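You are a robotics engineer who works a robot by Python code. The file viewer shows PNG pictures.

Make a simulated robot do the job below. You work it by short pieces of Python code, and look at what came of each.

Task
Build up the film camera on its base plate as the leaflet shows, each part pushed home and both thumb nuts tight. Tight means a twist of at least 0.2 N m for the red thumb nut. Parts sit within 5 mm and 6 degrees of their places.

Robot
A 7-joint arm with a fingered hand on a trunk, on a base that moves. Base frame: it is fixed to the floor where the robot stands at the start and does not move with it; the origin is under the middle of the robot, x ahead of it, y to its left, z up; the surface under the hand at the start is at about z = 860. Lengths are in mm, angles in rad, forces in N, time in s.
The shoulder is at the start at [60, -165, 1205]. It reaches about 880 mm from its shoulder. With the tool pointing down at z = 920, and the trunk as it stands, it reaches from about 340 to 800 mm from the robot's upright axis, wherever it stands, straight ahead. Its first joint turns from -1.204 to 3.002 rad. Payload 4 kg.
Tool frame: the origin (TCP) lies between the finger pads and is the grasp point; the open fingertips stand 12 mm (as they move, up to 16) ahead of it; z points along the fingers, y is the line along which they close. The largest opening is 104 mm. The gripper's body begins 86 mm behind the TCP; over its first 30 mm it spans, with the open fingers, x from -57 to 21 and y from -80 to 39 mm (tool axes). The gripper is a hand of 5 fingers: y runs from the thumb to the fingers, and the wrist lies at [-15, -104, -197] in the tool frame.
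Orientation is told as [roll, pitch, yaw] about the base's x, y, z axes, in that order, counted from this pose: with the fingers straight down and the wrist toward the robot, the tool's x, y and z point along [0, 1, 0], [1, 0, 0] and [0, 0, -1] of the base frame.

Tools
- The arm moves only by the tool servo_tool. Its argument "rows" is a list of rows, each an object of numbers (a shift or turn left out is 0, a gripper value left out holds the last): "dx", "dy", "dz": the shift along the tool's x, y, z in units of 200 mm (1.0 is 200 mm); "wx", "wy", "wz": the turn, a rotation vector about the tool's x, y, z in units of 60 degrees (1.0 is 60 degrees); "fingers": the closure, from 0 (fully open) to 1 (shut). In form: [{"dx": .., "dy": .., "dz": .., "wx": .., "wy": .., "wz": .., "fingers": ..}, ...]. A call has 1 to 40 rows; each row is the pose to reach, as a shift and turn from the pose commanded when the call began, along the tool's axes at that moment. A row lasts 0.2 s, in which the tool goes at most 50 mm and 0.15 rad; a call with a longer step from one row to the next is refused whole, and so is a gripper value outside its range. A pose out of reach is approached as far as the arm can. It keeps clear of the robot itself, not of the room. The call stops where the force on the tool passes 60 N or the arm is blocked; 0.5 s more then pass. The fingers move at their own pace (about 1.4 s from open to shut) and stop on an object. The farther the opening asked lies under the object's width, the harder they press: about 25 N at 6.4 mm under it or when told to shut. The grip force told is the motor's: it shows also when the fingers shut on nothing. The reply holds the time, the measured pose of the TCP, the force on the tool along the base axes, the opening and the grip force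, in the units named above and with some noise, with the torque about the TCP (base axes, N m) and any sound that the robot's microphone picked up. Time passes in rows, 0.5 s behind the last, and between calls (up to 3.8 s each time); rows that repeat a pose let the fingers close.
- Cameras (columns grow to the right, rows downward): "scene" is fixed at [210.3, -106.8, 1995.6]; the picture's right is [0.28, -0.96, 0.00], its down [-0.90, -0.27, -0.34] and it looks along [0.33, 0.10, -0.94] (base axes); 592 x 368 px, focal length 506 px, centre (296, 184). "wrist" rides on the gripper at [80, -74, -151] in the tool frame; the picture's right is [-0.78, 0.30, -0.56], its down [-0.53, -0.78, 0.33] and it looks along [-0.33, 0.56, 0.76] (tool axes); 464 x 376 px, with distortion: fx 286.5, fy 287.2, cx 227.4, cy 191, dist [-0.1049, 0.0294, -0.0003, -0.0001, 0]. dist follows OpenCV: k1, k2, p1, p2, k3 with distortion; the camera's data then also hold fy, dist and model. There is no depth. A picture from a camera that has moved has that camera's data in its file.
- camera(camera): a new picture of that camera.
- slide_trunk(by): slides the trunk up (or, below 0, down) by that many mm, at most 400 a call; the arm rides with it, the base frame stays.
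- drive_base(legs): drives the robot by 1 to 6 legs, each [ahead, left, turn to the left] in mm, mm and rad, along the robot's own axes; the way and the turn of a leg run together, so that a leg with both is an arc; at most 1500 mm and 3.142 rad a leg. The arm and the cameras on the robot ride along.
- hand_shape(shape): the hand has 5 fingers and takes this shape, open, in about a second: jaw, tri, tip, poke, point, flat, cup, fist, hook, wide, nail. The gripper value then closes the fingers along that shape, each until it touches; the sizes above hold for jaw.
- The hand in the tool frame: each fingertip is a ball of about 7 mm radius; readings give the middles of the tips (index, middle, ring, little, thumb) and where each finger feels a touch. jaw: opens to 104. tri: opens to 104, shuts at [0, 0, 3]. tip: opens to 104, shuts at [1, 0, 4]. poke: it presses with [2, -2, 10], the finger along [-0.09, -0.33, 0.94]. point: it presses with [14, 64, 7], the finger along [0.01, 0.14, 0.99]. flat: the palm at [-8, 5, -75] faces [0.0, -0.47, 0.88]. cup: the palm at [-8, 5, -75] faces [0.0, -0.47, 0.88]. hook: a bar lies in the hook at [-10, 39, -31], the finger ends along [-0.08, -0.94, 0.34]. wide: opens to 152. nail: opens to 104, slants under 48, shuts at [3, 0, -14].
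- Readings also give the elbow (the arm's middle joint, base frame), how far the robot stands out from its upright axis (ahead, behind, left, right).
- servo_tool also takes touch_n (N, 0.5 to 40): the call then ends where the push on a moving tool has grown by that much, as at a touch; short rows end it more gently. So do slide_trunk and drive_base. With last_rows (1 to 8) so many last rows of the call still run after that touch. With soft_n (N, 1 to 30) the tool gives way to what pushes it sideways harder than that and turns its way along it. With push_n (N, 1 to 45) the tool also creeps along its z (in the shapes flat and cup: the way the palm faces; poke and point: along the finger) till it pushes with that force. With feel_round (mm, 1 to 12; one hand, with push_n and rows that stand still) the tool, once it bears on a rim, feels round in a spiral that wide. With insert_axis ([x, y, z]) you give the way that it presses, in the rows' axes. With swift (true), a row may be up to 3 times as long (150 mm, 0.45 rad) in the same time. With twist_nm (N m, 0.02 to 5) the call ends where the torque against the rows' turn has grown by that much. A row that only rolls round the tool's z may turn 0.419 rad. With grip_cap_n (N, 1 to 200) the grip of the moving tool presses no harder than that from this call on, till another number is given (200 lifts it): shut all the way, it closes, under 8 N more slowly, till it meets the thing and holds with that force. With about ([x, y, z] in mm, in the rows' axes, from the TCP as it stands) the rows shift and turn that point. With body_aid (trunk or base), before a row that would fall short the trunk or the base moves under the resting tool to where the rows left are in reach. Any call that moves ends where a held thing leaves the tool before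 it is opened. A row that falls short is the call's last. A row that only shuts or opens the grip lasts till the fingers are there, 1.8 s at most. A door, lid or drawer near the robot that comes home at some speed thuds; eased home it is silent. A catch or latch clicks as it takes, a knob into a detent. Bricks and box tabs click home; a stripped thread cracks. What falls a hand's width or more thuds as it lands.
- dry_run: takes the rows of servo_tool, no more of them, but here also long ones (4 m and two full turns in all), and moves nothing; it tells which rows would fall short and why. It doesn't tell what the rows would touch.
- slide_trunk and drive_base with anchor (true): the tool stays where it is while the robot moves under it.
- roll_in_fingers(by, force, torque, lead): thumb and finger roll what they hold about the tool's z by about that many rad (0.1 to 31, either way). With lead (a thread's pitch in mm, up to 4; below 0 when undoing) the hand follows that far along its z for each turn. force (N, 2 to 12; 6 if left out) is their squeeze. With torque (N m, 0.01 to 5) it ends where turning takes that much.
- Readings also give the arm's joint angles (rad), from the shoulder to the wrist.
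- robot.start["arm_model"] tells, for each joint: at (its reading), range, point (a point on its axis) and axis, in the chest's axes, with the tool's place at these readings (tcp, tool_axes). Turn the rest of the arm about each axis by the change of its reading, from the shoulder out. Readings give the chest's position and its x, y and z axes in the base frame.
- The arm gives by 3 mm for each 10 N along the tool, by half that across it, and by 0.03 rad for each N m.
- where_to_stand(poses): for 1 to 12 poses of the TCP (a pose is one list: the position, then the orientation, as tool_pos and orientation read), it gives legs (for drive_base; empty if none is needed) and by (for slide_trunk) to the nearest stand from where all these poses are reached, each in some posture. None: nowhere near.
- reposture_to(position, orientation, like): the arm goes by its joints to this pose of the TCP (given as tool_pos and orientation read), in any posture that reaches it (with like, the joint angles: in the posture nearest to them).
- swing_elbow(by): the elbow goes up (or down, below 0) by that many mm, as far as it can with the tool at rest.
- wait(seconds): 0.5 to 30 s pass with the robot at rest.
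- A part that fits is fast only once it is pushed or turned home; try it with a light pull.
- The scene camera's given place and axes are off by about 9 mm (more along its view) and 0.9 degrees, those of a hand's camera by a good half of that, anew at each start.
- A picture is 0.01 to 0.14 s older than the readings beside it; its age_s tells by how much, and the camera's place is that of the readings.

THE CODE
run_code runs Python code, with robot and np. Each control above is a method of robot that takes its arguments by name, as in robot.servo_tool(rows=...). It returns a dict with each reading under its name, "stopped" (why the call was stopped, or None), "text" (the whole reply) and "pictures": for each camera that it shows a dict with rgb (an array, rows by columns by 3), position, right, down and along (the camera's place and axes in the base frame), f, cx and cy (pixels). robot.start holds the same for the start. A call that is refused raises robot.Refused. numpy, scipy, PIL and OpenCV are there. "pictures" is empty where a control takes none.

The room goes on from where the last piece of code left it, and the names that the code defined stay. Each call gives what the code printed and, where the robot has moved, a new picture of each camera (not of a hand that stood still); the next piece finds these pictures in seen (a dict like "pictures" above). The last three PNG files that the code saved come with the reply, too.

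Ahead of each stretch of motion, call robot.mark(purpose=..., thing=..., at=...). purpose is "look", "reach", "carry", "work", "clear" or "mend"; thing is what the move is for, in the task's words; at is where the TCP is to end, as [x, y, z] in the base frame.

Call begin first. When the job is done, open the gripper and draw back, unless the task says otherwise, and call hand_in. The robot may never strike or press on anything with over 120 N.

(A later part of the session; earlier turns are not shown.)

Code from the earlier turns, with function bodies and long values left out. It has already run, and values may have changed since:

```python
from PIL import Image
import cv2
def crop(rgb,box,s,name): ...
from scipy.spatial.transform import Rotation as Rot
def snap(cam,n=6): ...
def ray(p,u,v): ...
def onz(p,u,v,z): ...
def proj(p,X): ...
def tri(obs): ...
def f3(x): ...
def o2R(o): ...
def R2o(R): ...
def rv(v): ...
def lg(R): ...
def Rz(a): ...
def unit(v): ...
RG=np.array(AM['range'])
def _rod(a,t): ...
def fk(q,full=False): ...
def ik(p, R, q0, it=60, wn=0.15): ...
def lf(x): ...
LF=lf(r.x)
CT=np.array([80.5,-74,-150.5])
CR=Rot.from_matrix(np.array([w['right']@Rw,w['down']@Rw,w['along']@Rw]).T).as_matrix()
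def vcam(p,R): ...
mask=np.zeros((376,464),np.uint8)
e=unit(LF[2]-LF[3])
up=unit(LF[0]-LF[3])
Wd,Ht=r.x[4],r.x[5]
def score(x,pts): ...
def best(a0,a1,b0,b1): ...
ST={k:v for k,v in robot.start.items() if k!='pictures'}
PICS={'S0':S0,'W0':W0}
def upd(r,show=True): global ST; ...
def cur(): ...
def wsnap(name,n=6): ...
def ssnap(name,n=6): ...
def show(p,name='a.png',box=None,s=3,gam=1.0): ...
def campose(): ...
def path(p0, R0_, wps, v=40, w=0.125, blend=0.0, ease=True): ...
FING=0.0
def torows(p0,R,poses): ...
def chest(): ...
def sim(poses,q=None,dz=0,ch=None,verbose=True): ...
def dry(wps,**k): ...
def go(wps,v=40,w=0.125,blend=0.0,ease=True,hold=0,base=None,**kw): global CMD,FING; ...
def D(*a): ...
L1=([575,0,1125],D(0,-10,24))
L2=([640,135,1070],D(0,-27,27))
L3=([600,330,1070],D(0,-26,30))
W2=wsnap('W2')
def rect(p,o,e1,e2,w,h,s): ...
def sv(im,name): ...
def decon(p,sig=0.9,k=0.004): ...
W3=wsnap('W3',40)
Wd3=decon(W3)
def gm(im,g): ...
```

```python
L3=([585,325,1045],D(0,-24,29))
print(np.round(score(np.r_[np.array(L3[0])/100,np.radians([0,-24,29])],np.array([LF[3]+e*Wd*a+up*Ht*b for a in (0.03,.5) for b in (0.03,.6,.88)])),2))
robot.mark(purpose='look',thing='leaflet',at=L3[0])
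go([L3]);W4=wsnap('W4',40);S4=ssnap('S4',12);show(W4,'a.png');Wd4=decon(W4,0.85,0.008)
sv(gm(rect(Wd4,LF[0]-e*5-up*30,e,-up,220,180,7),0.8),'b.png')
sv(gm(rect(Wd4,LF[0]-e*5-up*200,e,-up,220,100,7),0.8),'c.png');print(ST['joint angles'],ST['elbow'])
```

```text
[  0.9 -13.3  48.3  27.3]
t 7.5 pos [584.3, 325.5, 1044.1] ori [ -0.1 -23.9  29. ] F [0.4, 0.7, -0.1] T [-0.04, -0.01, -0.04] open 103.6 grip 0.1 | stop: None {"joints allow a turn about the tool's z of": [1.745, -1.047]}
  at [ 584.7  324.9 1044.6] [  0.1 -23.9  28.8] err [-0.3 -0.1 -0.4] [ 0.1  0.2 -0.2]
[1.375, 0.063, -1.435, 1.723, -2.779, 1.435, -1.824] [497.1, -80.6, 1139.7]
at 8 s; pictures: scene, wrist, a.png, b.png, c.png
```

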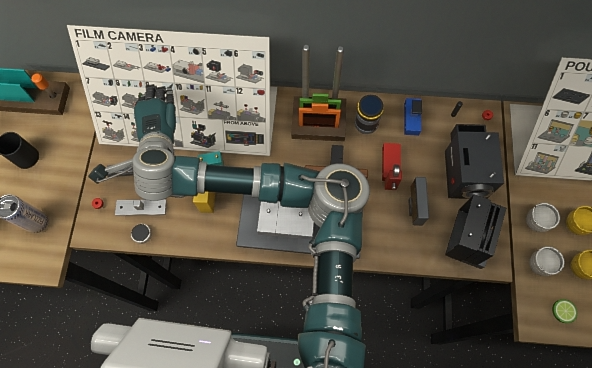

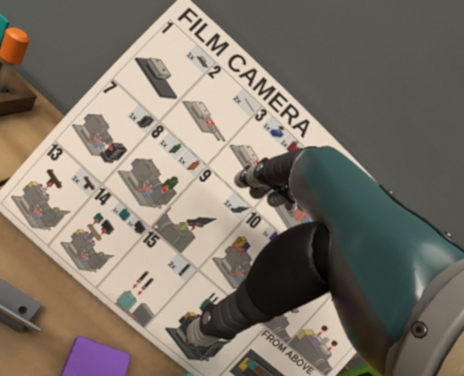

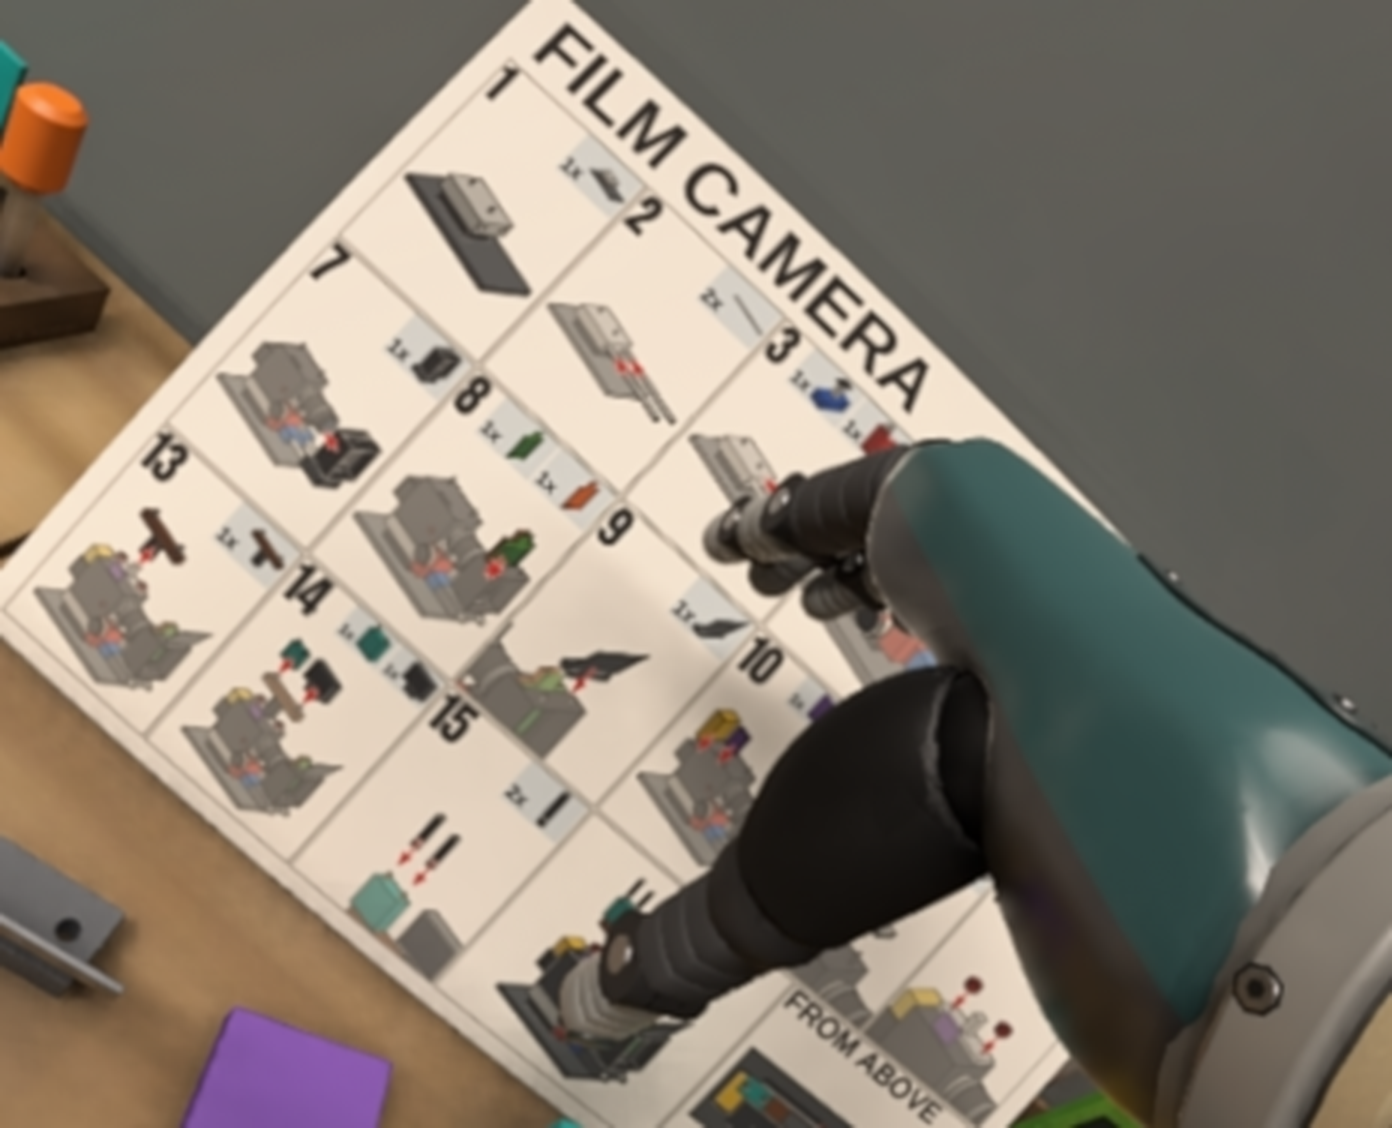

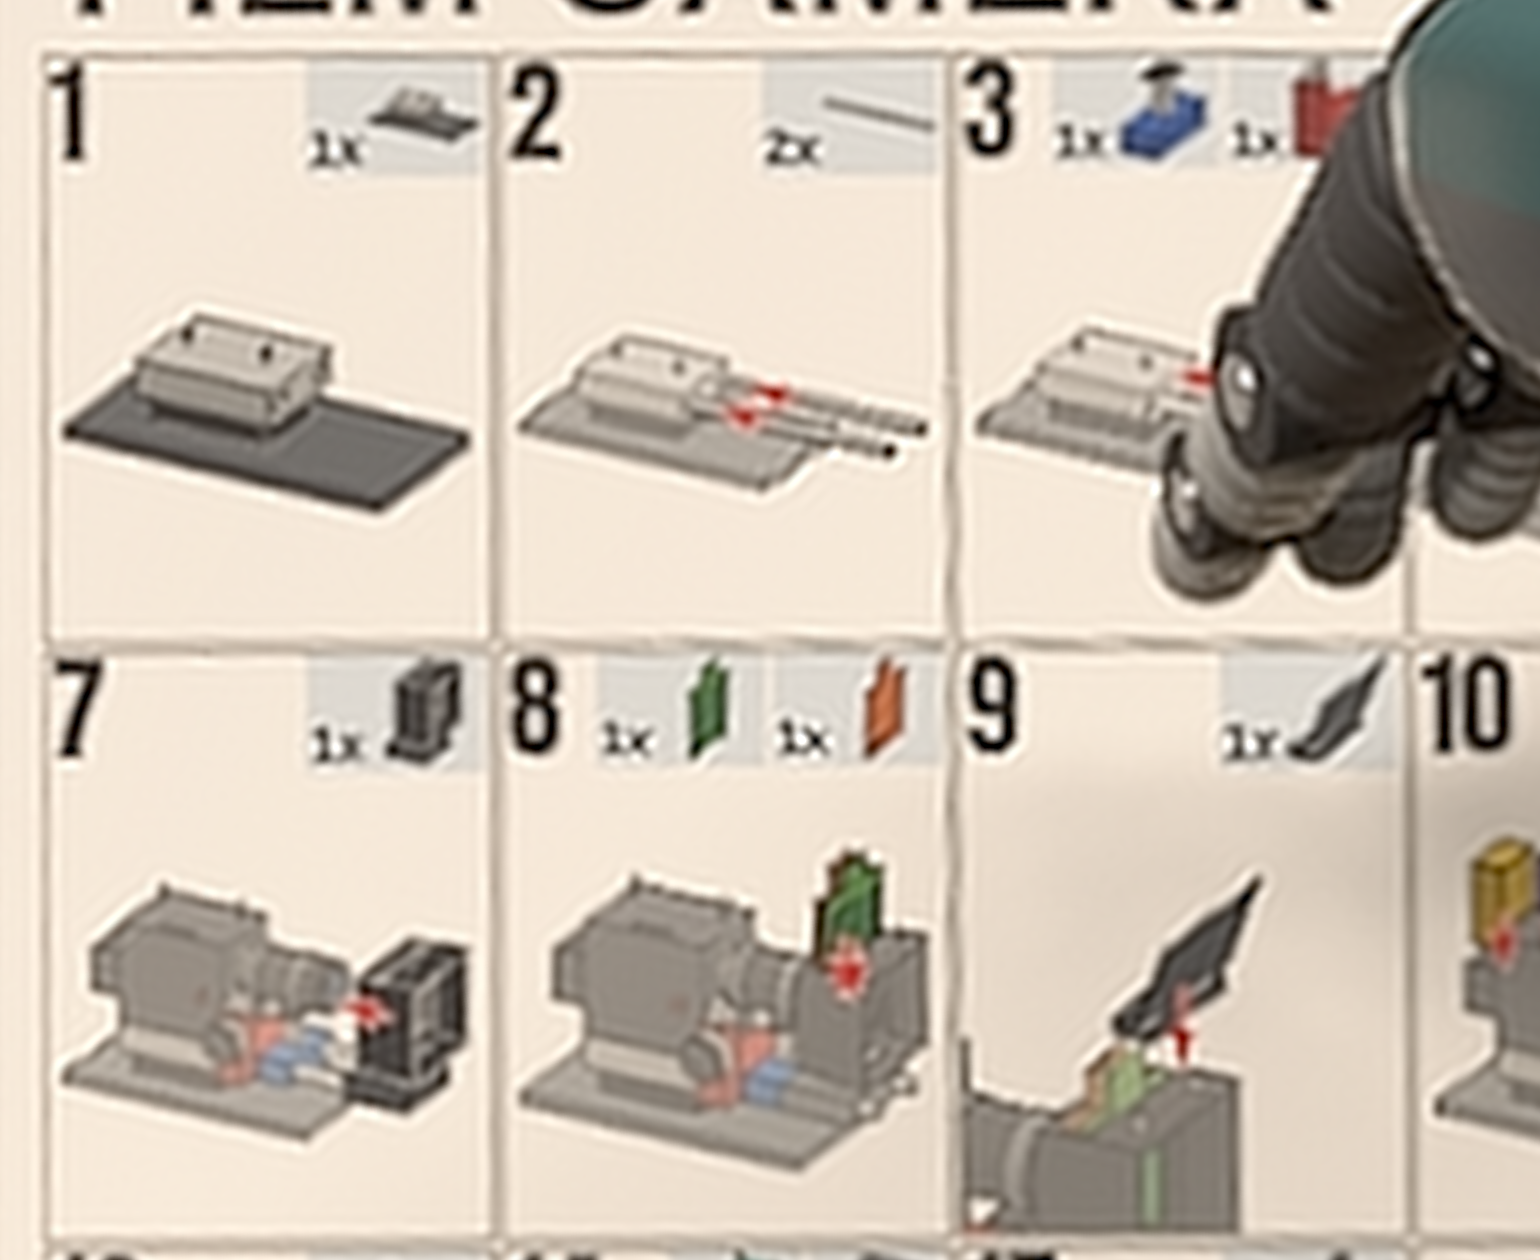

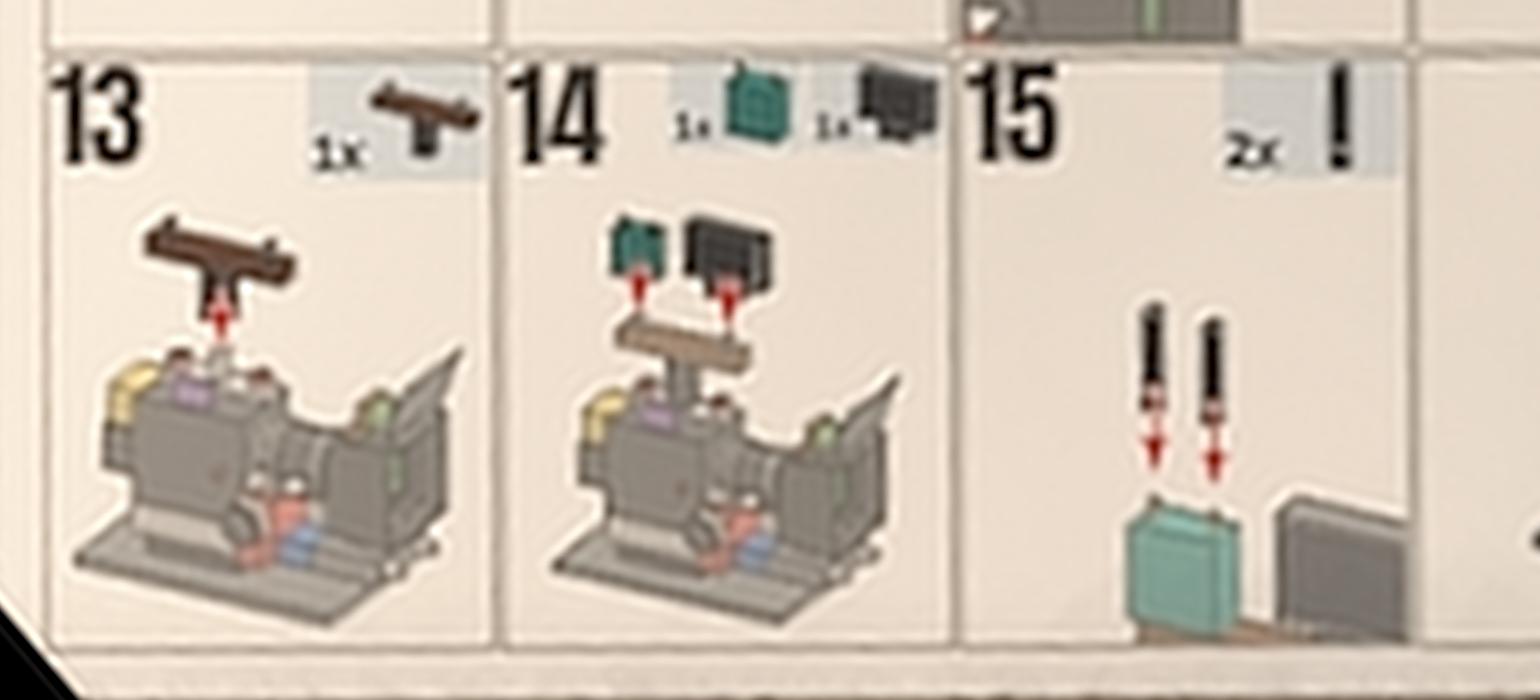

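```python
CAL={'wrist':np.zeros(6),'scene':np.zeros(6)}
def cc(p,cal=None):
    if isinstance(p,str): p=PICS[p]
    d=(cal or CAL)['wrist' if 'dist' in p else 'scene']
    M=Rot.from_matrix(np.array([p['right'],p['down'],p['along']]).T).as_matrix()
    M2=M@rv(d[3:]/1000);q=dict(p);q.update(position=np.array(p['position'])+M@d[:3],right=M2[:,0],down=M2[:,1],along=M2[:,2]);return q
OBS={}
def addobs(pid,pic,u,v,w=1.0): OBS.setdefault(pid,{})[pic]=(float(u),float(v),w)
hm=cv2.dilate(mask,np.ones((11,11),np.uint8))
def match_plane(tag,names,o,e1,e2,w_,h_,s=2.0,half=22,sr=30,step=30,masks={},thr=0.85):
    R_={};V={};res={}
    for n in names:
        p=cc(n);g=rect(p,o,e1,e2,w_,h_,s).mean(2)
        vm=np.ones(p['fl'].shape[:2])*255
        if 'dist' in p: vm=255.-hm
        if n in masks: vm=vm*masks[n]
        q=dict(p);q['fl']=np.repeat(vm[...,None],3,2);V[n]=rect(q,o,e1,e2,w_,h_,s)[...,0]>250
        R_[n]=cv2.GaussianBlur(g,(0,0),2.5 if 'dist' in p else 1.2)
    cnt=0
    for y in range(half+sr,int(h_*s)-half-sr,step):
      for x in range(half+sr,int(w_*s)-half-sr,step):
        ok=[n for n in names if V[n][y-half-8:y+half+9,x-half-8:x+half+9].all()]
        if len(ok)<2: continue
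        T=R_[ok[0]][y-half:y+half+1,x-half:x+half+1]
        gx,gy=np.gradient(T);ev=np.linalg.eigvalsh([[np.mean(gx*gx),np.mean(gx*gy)],[np.mean(gx*gy),np.mean(gy*gy)]])
        if ev[0]<3: continue
        got={ok[0]:(x,y)}
        for n in ok[1:]:
            m=cv2.matchTemplate(R_[n][y-half-sr:y+half+sr+1,x-half-sr:x+half+sr+1],T,cv2.TM_CCOEFF_NORMED)
            j,i=np.unravel_index(m.argmax(),m.shape)
            if m.max()<thr or not(0<i<2*sr and 0<j<2*sr): continue
            di=0.5*(m[j,i-1]-m[j,i+1])/(m[j,i-1]-2*m[j,i]+m[j,i+1]);dj=0.5*(m[j-1,i]-m[j+1,i])/(m[j-1,i]-2*m[j,i]+m[j+1,i])
            got[n]=(x+i-sr+di,y+j-sr+dj)
        if len(got)>=2:
            cnt+=1
            for n,(a,b) in got.items(): addobs(f'{tag}{x}_{y}',n,*proj(cc(n),o+e1*a/s+e2*b/s))
    print(cnt,'points')
def clear(tag):
    for k in [k for k in OBS if k.startswith(tag)]: del OBS[k]
from scipy.sparse import lil_matrix
DP={}
def BA(posesig=0.3,rotsig=0.5,extra=None,verbose=True):
    global PTS
    ids=[k for k in OBS if len(OBS[k])>=2];pics=sorted({n for k in ids for n in OBS[k]});wp=[n for n in pics if 'dist' in PICS[n]]
    X0=np.array([tri([(cc(n),u,v) for n,(u,v,_) in OBS[k].items()])[0] for k in ids])
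    by={n:(np.array([i for i,k in enumerate(ids) if n in OBS[k]]),np.array([OBS[k][n] for k in ids if n in OBS[k]])) for n in pics}
    nc=12+6*len(wp)
    def f(x):
        X=x[nc:].reshape(-1,3);out=[]
        for n in pics:
            cal={'wrist':x[:6]+(x[12+6*wp.index(n):18+6*wp.index(n)] if n in wp else 0),'scene':x[6:12]}
            i,o=by[n];out.append(((proj(cc(n,cal),X[i])-o[:,:2])*o[:,2:]/0.3).ravel())
        out.append(x[:12]/[3,3,3,6,6,6,6,6,10,10,10,10]);out.append((x[12:nc].reshape(-1,6)/([posesig]*3+[rotsig]*3)).ravel())
        if extra: out.append(extra(x,dict(zip(ids,X))))
        return np.concatenate(out)
    x=np.r_[CAL['wrist'],CAL['scene'],np.zeros(6*len(wp)),X0.ravel()]
    rowpt=np.concatenate([np.repeat(by[n][0],2) for n in pics]);no=len(rowpt)
    for it in range(8):
        r0=f(x);J=np.zeros((len(r0),len(x)))
        for j in range(nc):
            d=x.copy();d[j]+=1e-3;J[:,j]=(f(d)-r0)/1e-3
        for a in range(3):
            d=x.copy();d[nc+a::3]+=1e-3;g=(f(d)-r0)/1e-3;J[np.arange(no),nc+3*rowpt+a]=g[:no]
        if extra:
            for i,k in enumerate(ids):
                if k in getattr(extra,'ids',()):
                    for a in range(3):
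                        d=x.copy();d[nc+3*i+a]+=1e-3;J[no:,nc+3*i+a]=((f(d)-r0)/1e-3)[no:]
        wt=np.ones(len(r0));wt[:no]=1/np.sqrt(1+(r0[:no]/(1.5 if it>1 else 10))**2)
        H=(J*wt[:,None]).T@(J*wt[:,None]);x=x-np.linalg.solve(H+1e-9*np.eye(len(x)),J.T@(wt*wt*r0))
    CAL['wrist']=x[:6].copy();CAL['scene']=x[6:12].copy();PTS=dict(zip(ids,x[nc:].reshape(-1,3)))
    r0=f(x);sd=np.sqrt(np.diag(np.linalg.inv(H))[:12])
    if verbose:
        print('wrist',x[:6],'+-',sd[:6]);print('scene',x[6:12],'+-',sd[6:]);k=0
        for n in pics:
            m=2*len(by[n][0]);print(n,m//2,'med px %.2f'%(np.median(np.abs(r0[k:k+m]))*0.3),x[12+6*wp.index(n):18+6*wp.index(n)] if n in wp else '');k+=m
    return x
match_plane('lf',['W3','W4','W2','W1','S0'],LF[0]-e*25+up*25,e,-up,470,340)
x=BA()
```

```text
361 points
wrist [  2.7  -1.6 -15.4   8.6   4.1   7.1] +- [2.3 1.4 1.4 3.3 2.2 1.6]
scene [  2.4   0.6   9.3   2.1 -15.2  -4.8] +- [2.9 3.3 2.  3.6 1.9 2. ]
S0 359 med px 0.04 
W1 25 med px 0.04 [ 0.  -0.1  0.   0.1 -0.   0.1]
W2 153 med px 0.03 [ 0.  -0.3 -0.1  0.4  0.   0. ]
W3 178 med px 0.03 [ 0.   0.6 -0.1 -0.6  0.   0.2]
W4 172 med px 0.02 [-0.  -0.1 -0.   0.1  0.  -0.3]
at 8 s; pictures: none, as the robot has not moved
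```

```python
from PIL import ImageDraw
def overlay(p,name,box=None,s=3,pts=(),lines=(),gam=0.8,grid=0,dec=False,ret=False):
    if isinstance(p,str): p=PICS[p]
    src=decon(p,0.85,0.01) if dec else p
    im=gm(src['fl'],gam).astype(np.uint8);box=box or (0,0,im.shape[1],im.shape[0]);x0,y0,x1,y1=box
    I=Image.fromarray(im).crop(box).resize(((x1-x0)*s,(y1-y0)*s),Image.BICUBIC);d=ImageDraw.Draw(I)
    T=lambda uv:((uv[0]-x0+0.5)*s-0.5,(uv[1]-y0+0.5)*s-0.5)
    c=cc(p)
    for it in lines:
        L,col=it if isinstance(it,tuple) else (it,(0,255,0));L=np.asarray(L,float)
        if L.shape[1]==3:
            L=np.concatenate([np.linspace(a,b,6) for a,b in zip(L[:-1],L[1:])])
            if ((L-c['position'])@c['along']).min()<20: continue
            L=proj(c,L)
        d.line([T(q) for q in L],fill=col,width=1)
    for X in pts:
        a,b=T(proj(c,X) if len(X)==3 else X);d.line([a-5,b,a+5,b],fill=(255,0,255));d.line([a,b-5,a,b+5],fill=(255,0,255))
    if grid:
        for u in range(-(-x0//grid)*grid,x1,grid):
            a=T((u,0))[0];d.line([a,0,a,8],fill=(255,255,0));d.text((a+2,8),str(u),fill=(255,255,0))
        for v in range(-(-y0//grid)*grid,y1,grid):
            b=T((0,v))[1];d.line([0,b,8,b],fill=(255,255,0));d.text((10,b-5),str(v),fill=(255,255,0))
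    if ret: return I
    I.save(name)
def circ(c,n,r,k=25):
    n=unit(n);a=unit(np.cross(n,[0.3,0.5,0.81]));b=np.cross(n,a);t=np.linspace(0,2*np.pi,k)
    return np.asarray(c)+r*(np.cos(t)[:,None]*a+np.sin(t)[:,None]*b)
def picpose(p):
    if isinstance(p,str): p=PICS[p]
    M=Rot.from_matrix(np.array([p['right'],p['down'],p['along']]).T).as_matrix();R=M@CR.T
    return np.array(p['position'])-R@CT,R
p_,R_=picpose('W3');L=[]
for t in np.array(W3['st']['fingertips']):
    X=p_+R_@t;c=circ(X,X-W3['position'],7);L+=[(proj(W3,c),(255,0,0)),(c,(0,255,0))]
overlay('W3','a.png',(170,140,310,370),6,lines=L,gam=0.6)
```

```text
at 8 s; pictures: a.png
```

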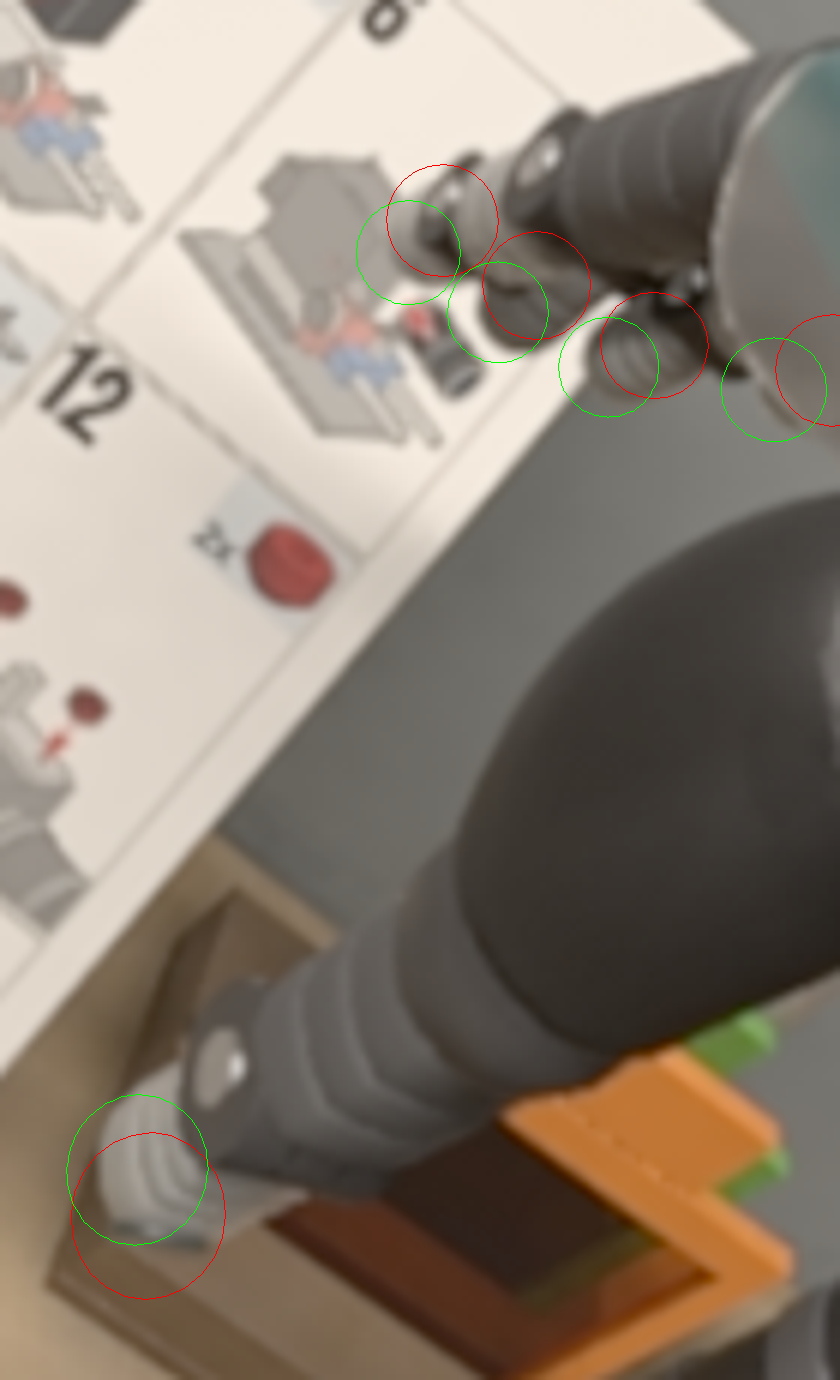

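```python
def montage(ims,name,cols=2):
    w_=max(i.width for i in ims);h_=max(i.height for i in ims);rows=-(-len(ims)//cols)
    M=Image.new('RGB',(w_*cols,h_*rows))
    for k,i in enumerate(ims): M.paste(i,((k%cols)*w_,(k//cols)*h_))
    M.save(name)
overlay('S0','a.png',(230,30,430,265),6,grid=10)
overlay('W1','b.png',(0,0,240,370),4,grid=10,dec=True)
overlay('W2','c.png',(0,90,300,376),5,grid=10,dec=True)
```

```text
at 8 s; pictures: a.png, b.png, c.png
```

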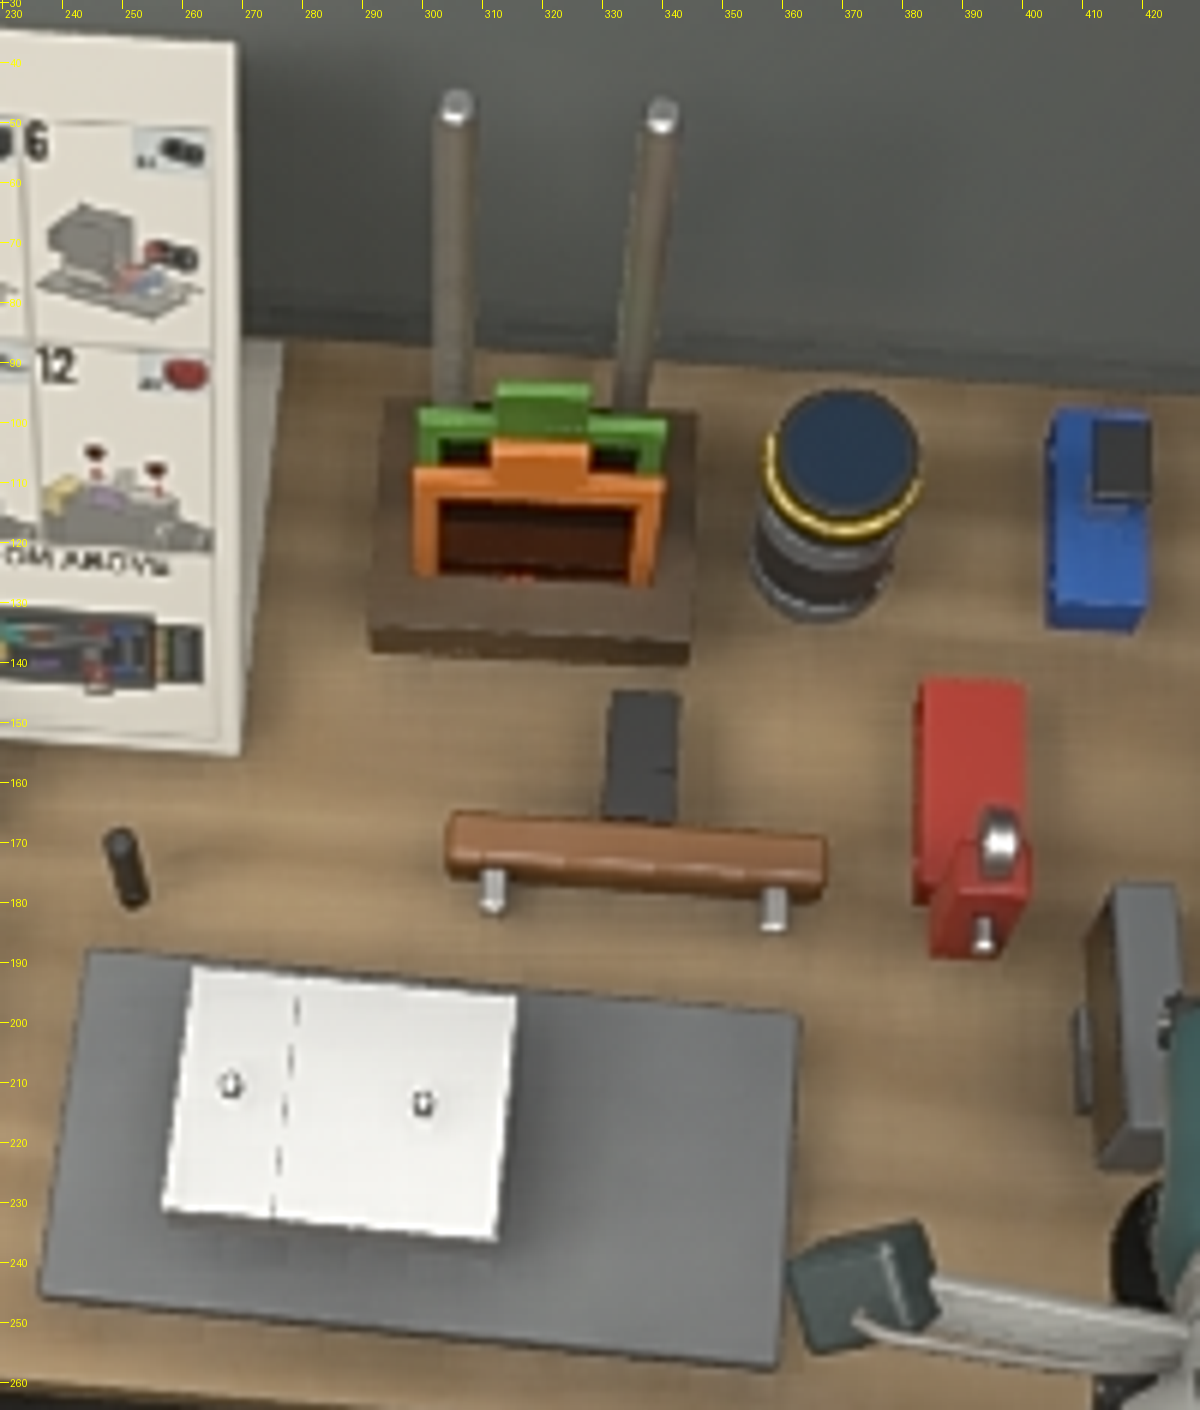

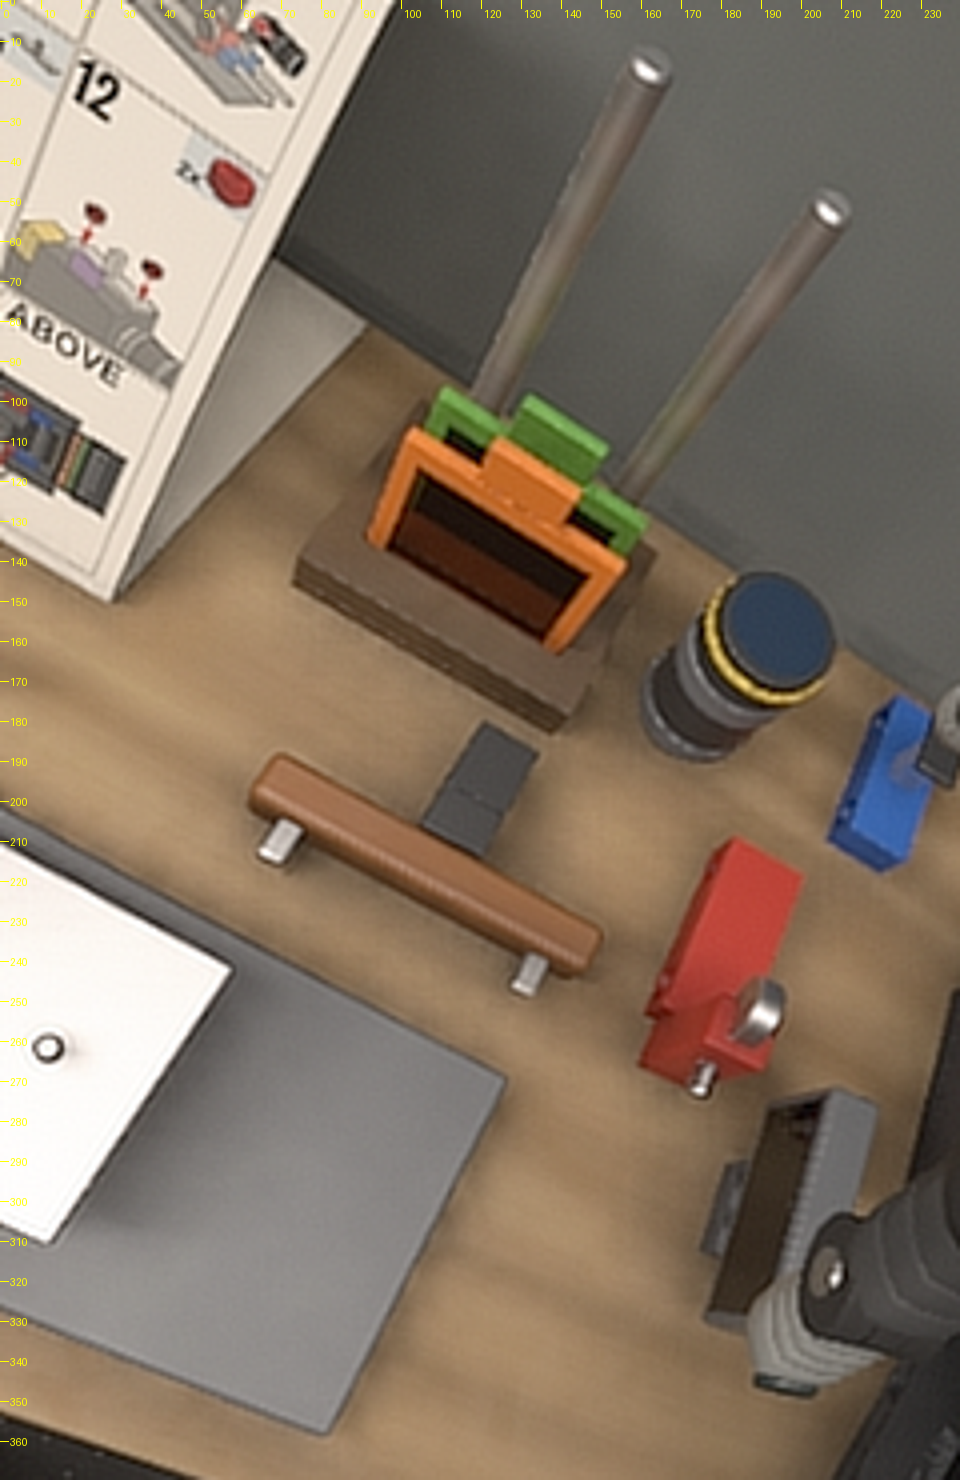

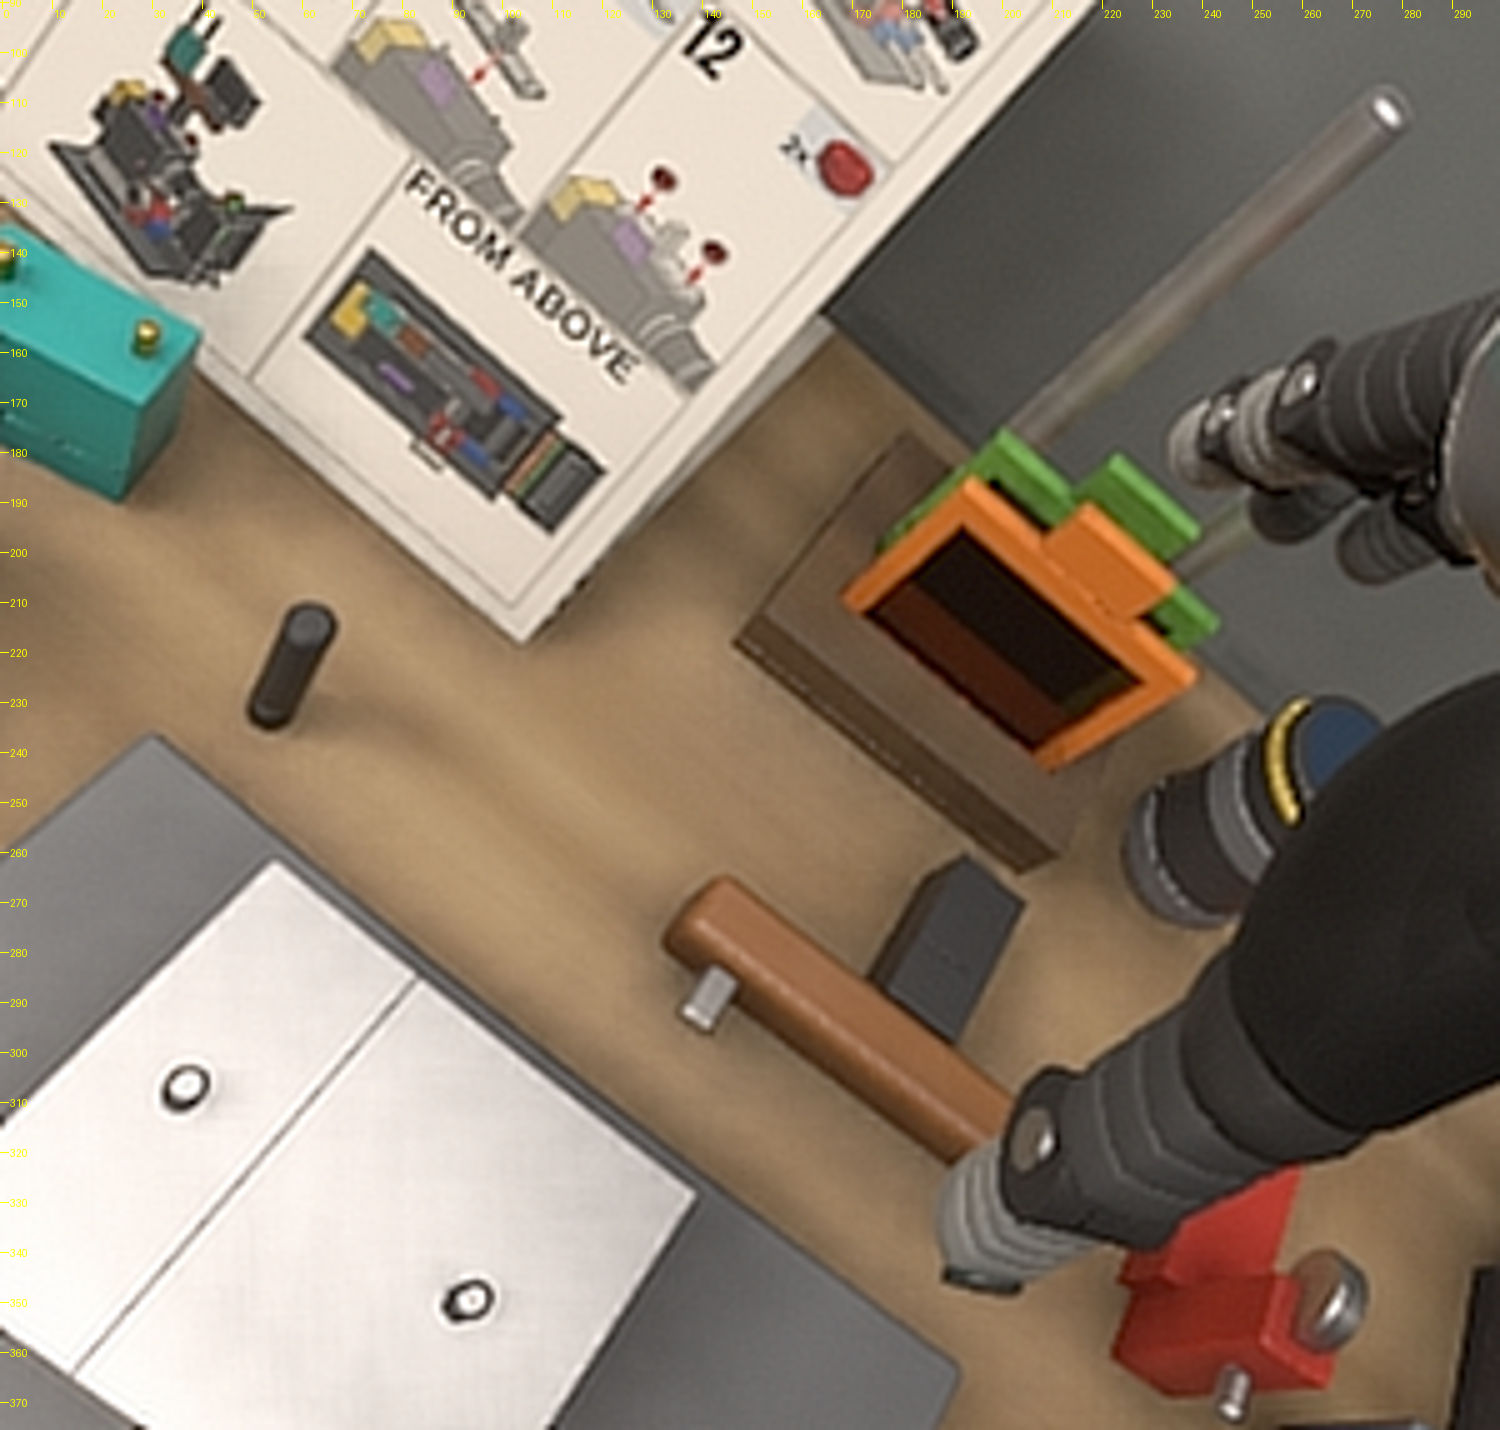

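```python
def picks(pic,box,s,d,w=1.0):
    for k,(a,b) in d.items(): addobs(k,pic,box[0]+(a+0.5)/s-0.5,box[1]+(b+0.5)/s-0.5,w)
picks('S0',(230,30),6,dict(rodL=(456,104),rodR=(662,113),plBL=(86,949),plBR=(802,1015),plFR=(779,1368),plFL=(37,1297),brBL=(192,966),brBR=(517,997),brFR=(496,1241),brFL=(162,1207),pin1=(231,1083),pin2=(423,1103),
  lens=(849,452),rackFLb=(372,652),rackFRb=(689,665),orgTL=(493,439),orgTR=(589,443),grnTL=(497,382),grnTR=(591,385),ant1=(120,842),hpost1=(613,690),hpost2=(682,692),redBL=(924,677),redBR=(1023,681),lfBR=(240,755),seamB=(299,977)),0.6)
picks('W1',(0,0),4,dict(rodL=(649,67),rodR=(830,209),plBR=(508,1077),plFR=(328,1434),brBR=(232,969),brFR=(48,1243),pin2=(47,1048),lens=(779,629),rackFLb=(293,584),rackFRb=(553,733),orgTL=(498,435),orgTR=(583,488),grnTL=(526,394),grnTR=(609,448),hpost1=(484,720),hpost2=(538,753),redBL=(735,839),redBR=(802,876),lfBR=(113,601)),0.6)
picks('W2',(0,90),5,dict(rodL=(1387,108),plBL=(154,732),plBR=(963,1370),brBL=(275,861),brBR=(695,1195),pin1=(186,1086),pin2=(469,1300),rackFLb=(734,644),rackFRb=(1020,873),orgTL=(1088,503),orgTR=(1176,580),grnTL=(1118,453),grnTR=(1201,530),ant1=(312,624),hpost1=(968,855),hpost2=(1026,903),lfBR=(521,644),seamB=(419,977)),0.6)
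overlay('W0','a.png',(0,0,280,310),5,grid=10,dec=True)
x=BA()
for k,X in PTS.items():
    if not k.startswith('lf') or k=='lfBR': print(k,X,[ (n,np.round(proj(cc(n),X)-o[:2],1).tolist()) for n,o in OBS[k].items()])
```

```text
wrist [  2.6  -1.5 -15.3   8.4   4.    7.3] +- [2.3 1.3 1.3 3.2 2.  1.6]
scene [  3.5   0.3  10.1   1.9 -16.2  -5.2] +- [2.6 3.1 1.8 3.4 1.7 1.9]
S0 383 med px 0.04 
W1 44 med px 0.05 [ 0.  -0.1 -0.   0.   0.   0.2]
W2 171 med px 0.03 [-0.  -0.4 -0.1  0.4  0.  -0. ]
W3 178 med px 0.03 [ 0.   0.6 -0.  -0.6 -0.   0.2]
W4 172 med px 0.02 [-0.  -0.1 -0.   0.2  0.  -0.3]
rodL [ 805.2   64.4 1116.9] [('S0', [-0.2, 0.1]), ('W1', [0.2, -0.1]), ('W2', [-0.0, -0.4])]
rodR [ 822.    -3.6 1116.6] [('S0', [0.0, 0.0]), ('W1', [0.0, -0.1])]
plBL [565.  145.4 845.9] [('S0', [-0.0, -0.1]), ('W2', [-0.1, -0.3])]
plBR [ 611.3 -134.4  872.3] [('S0', [-0.1, -0.2]), ('W1', [0.1, 0.1]), ('W2', [-0.1, -0.4])]
plFR [ 476.3 -161.8  867.9] [('S0', [0.3, -0.1]), ('W1', [-0.2, -0.1])]
brBL [533.   80.1 965.5] [('S0', [0.1, -0.1]), ('W2', [-0.1, -0.5])]
brBR [567.1 -32.2 929.2] [('S0', [0.3, 0.2]), ('W1', [-0.1, -0.2]), ('W2', [-0.0, -0.4])]
brFR [476.4 -50.3 930.4] [('S0', [0.0, 0.0]), ('W1', [0.0, -0.1])]
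pin1 [501.8  56.9 941.9] [('S0', [-0.0, 0.0]), ('W2', [-0.1, -0.5])]
pin2 [515.6 -11.4 939.2] [('S0', [0.1, -0.0]), ('W1', [0.0, -0.5]), ('W2', [-0.1, -0.2])]
lens [801.3 -93.  965.8] [('S0', [-0.2, -0.1]), ('W1', [0.1, 0.1])]
rackFLb [715.   71.6 864. ] [('S0', [0.0, -0.2]), ('W1', [-0.0, -0.1]), ('W2', [-0.0, -0.3])]
rackFRb [748.6 -52.6 859.9] [('S0', [-0.3, -0.3]), ('W1', [0.1, 0.1]), ('W2', [-0.0, -0.2])]
orgTL [753.2  33.7 992.4] [('S0', [-0.0, 0.0]), ('W1', [0.1, 0.1]), ('W2', [0.0, -0.6])]
orgTR [762.5  -0.7 992. ] [('S0', [-0.0, -0.2]), ('W1', [-0.1, 0.3]), ('W2', [0.1, -0.6])]
grnTL [775.2  39.4 994.6] [('S0', [-0.3, 0.1]), ('W1', [0.2, -0.1]), ('W2', [-0.0, -0.3])]
grnTR [785.7   4.9 992.4] [('S0', [0.1, -0.0]), ('W1', [-0.0, -0.0]), ('W2', [0.0, -0.4])]
ant1 [585.8 129.8 922.2] [('S0', [0.1, -0.0]), ('W2', [-0.1, -0.4])]
hpost1 [713.6 -29.1 892.3] [('S0', [-0.0, -0.0]), ('W1', [0.0, 0.1]), ('W2', [0.0, -0.5])]
hpost2 [722.  -54.8 887.7] [('S0', [-0.3, 0.2]), ('W1', [0.3, -0.1]), ('W2', [-0.0, -0.3])]
redBL [ 754.  -145.6  891.4] [('S0', [0.1, 0.3]), ('W1', [0.1, -0.3])]
redBR [ 767.1 -183.6  885. ] [('S0', [0.0, 0.1]), ('W1', [0.0, -0.2])]
lfBR [657.7 110.  860.8] [('S0', [-0.1, -0.4]), ('W1', [-0.1, 0.2]), ('W2', [0.0, -0.4])]
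seamB [548.   45.9 941. ] [('S0', [0.0, -0.1]), ('W2', [-0.1, -0.4])]
at 8 s; pictures: a.png
```

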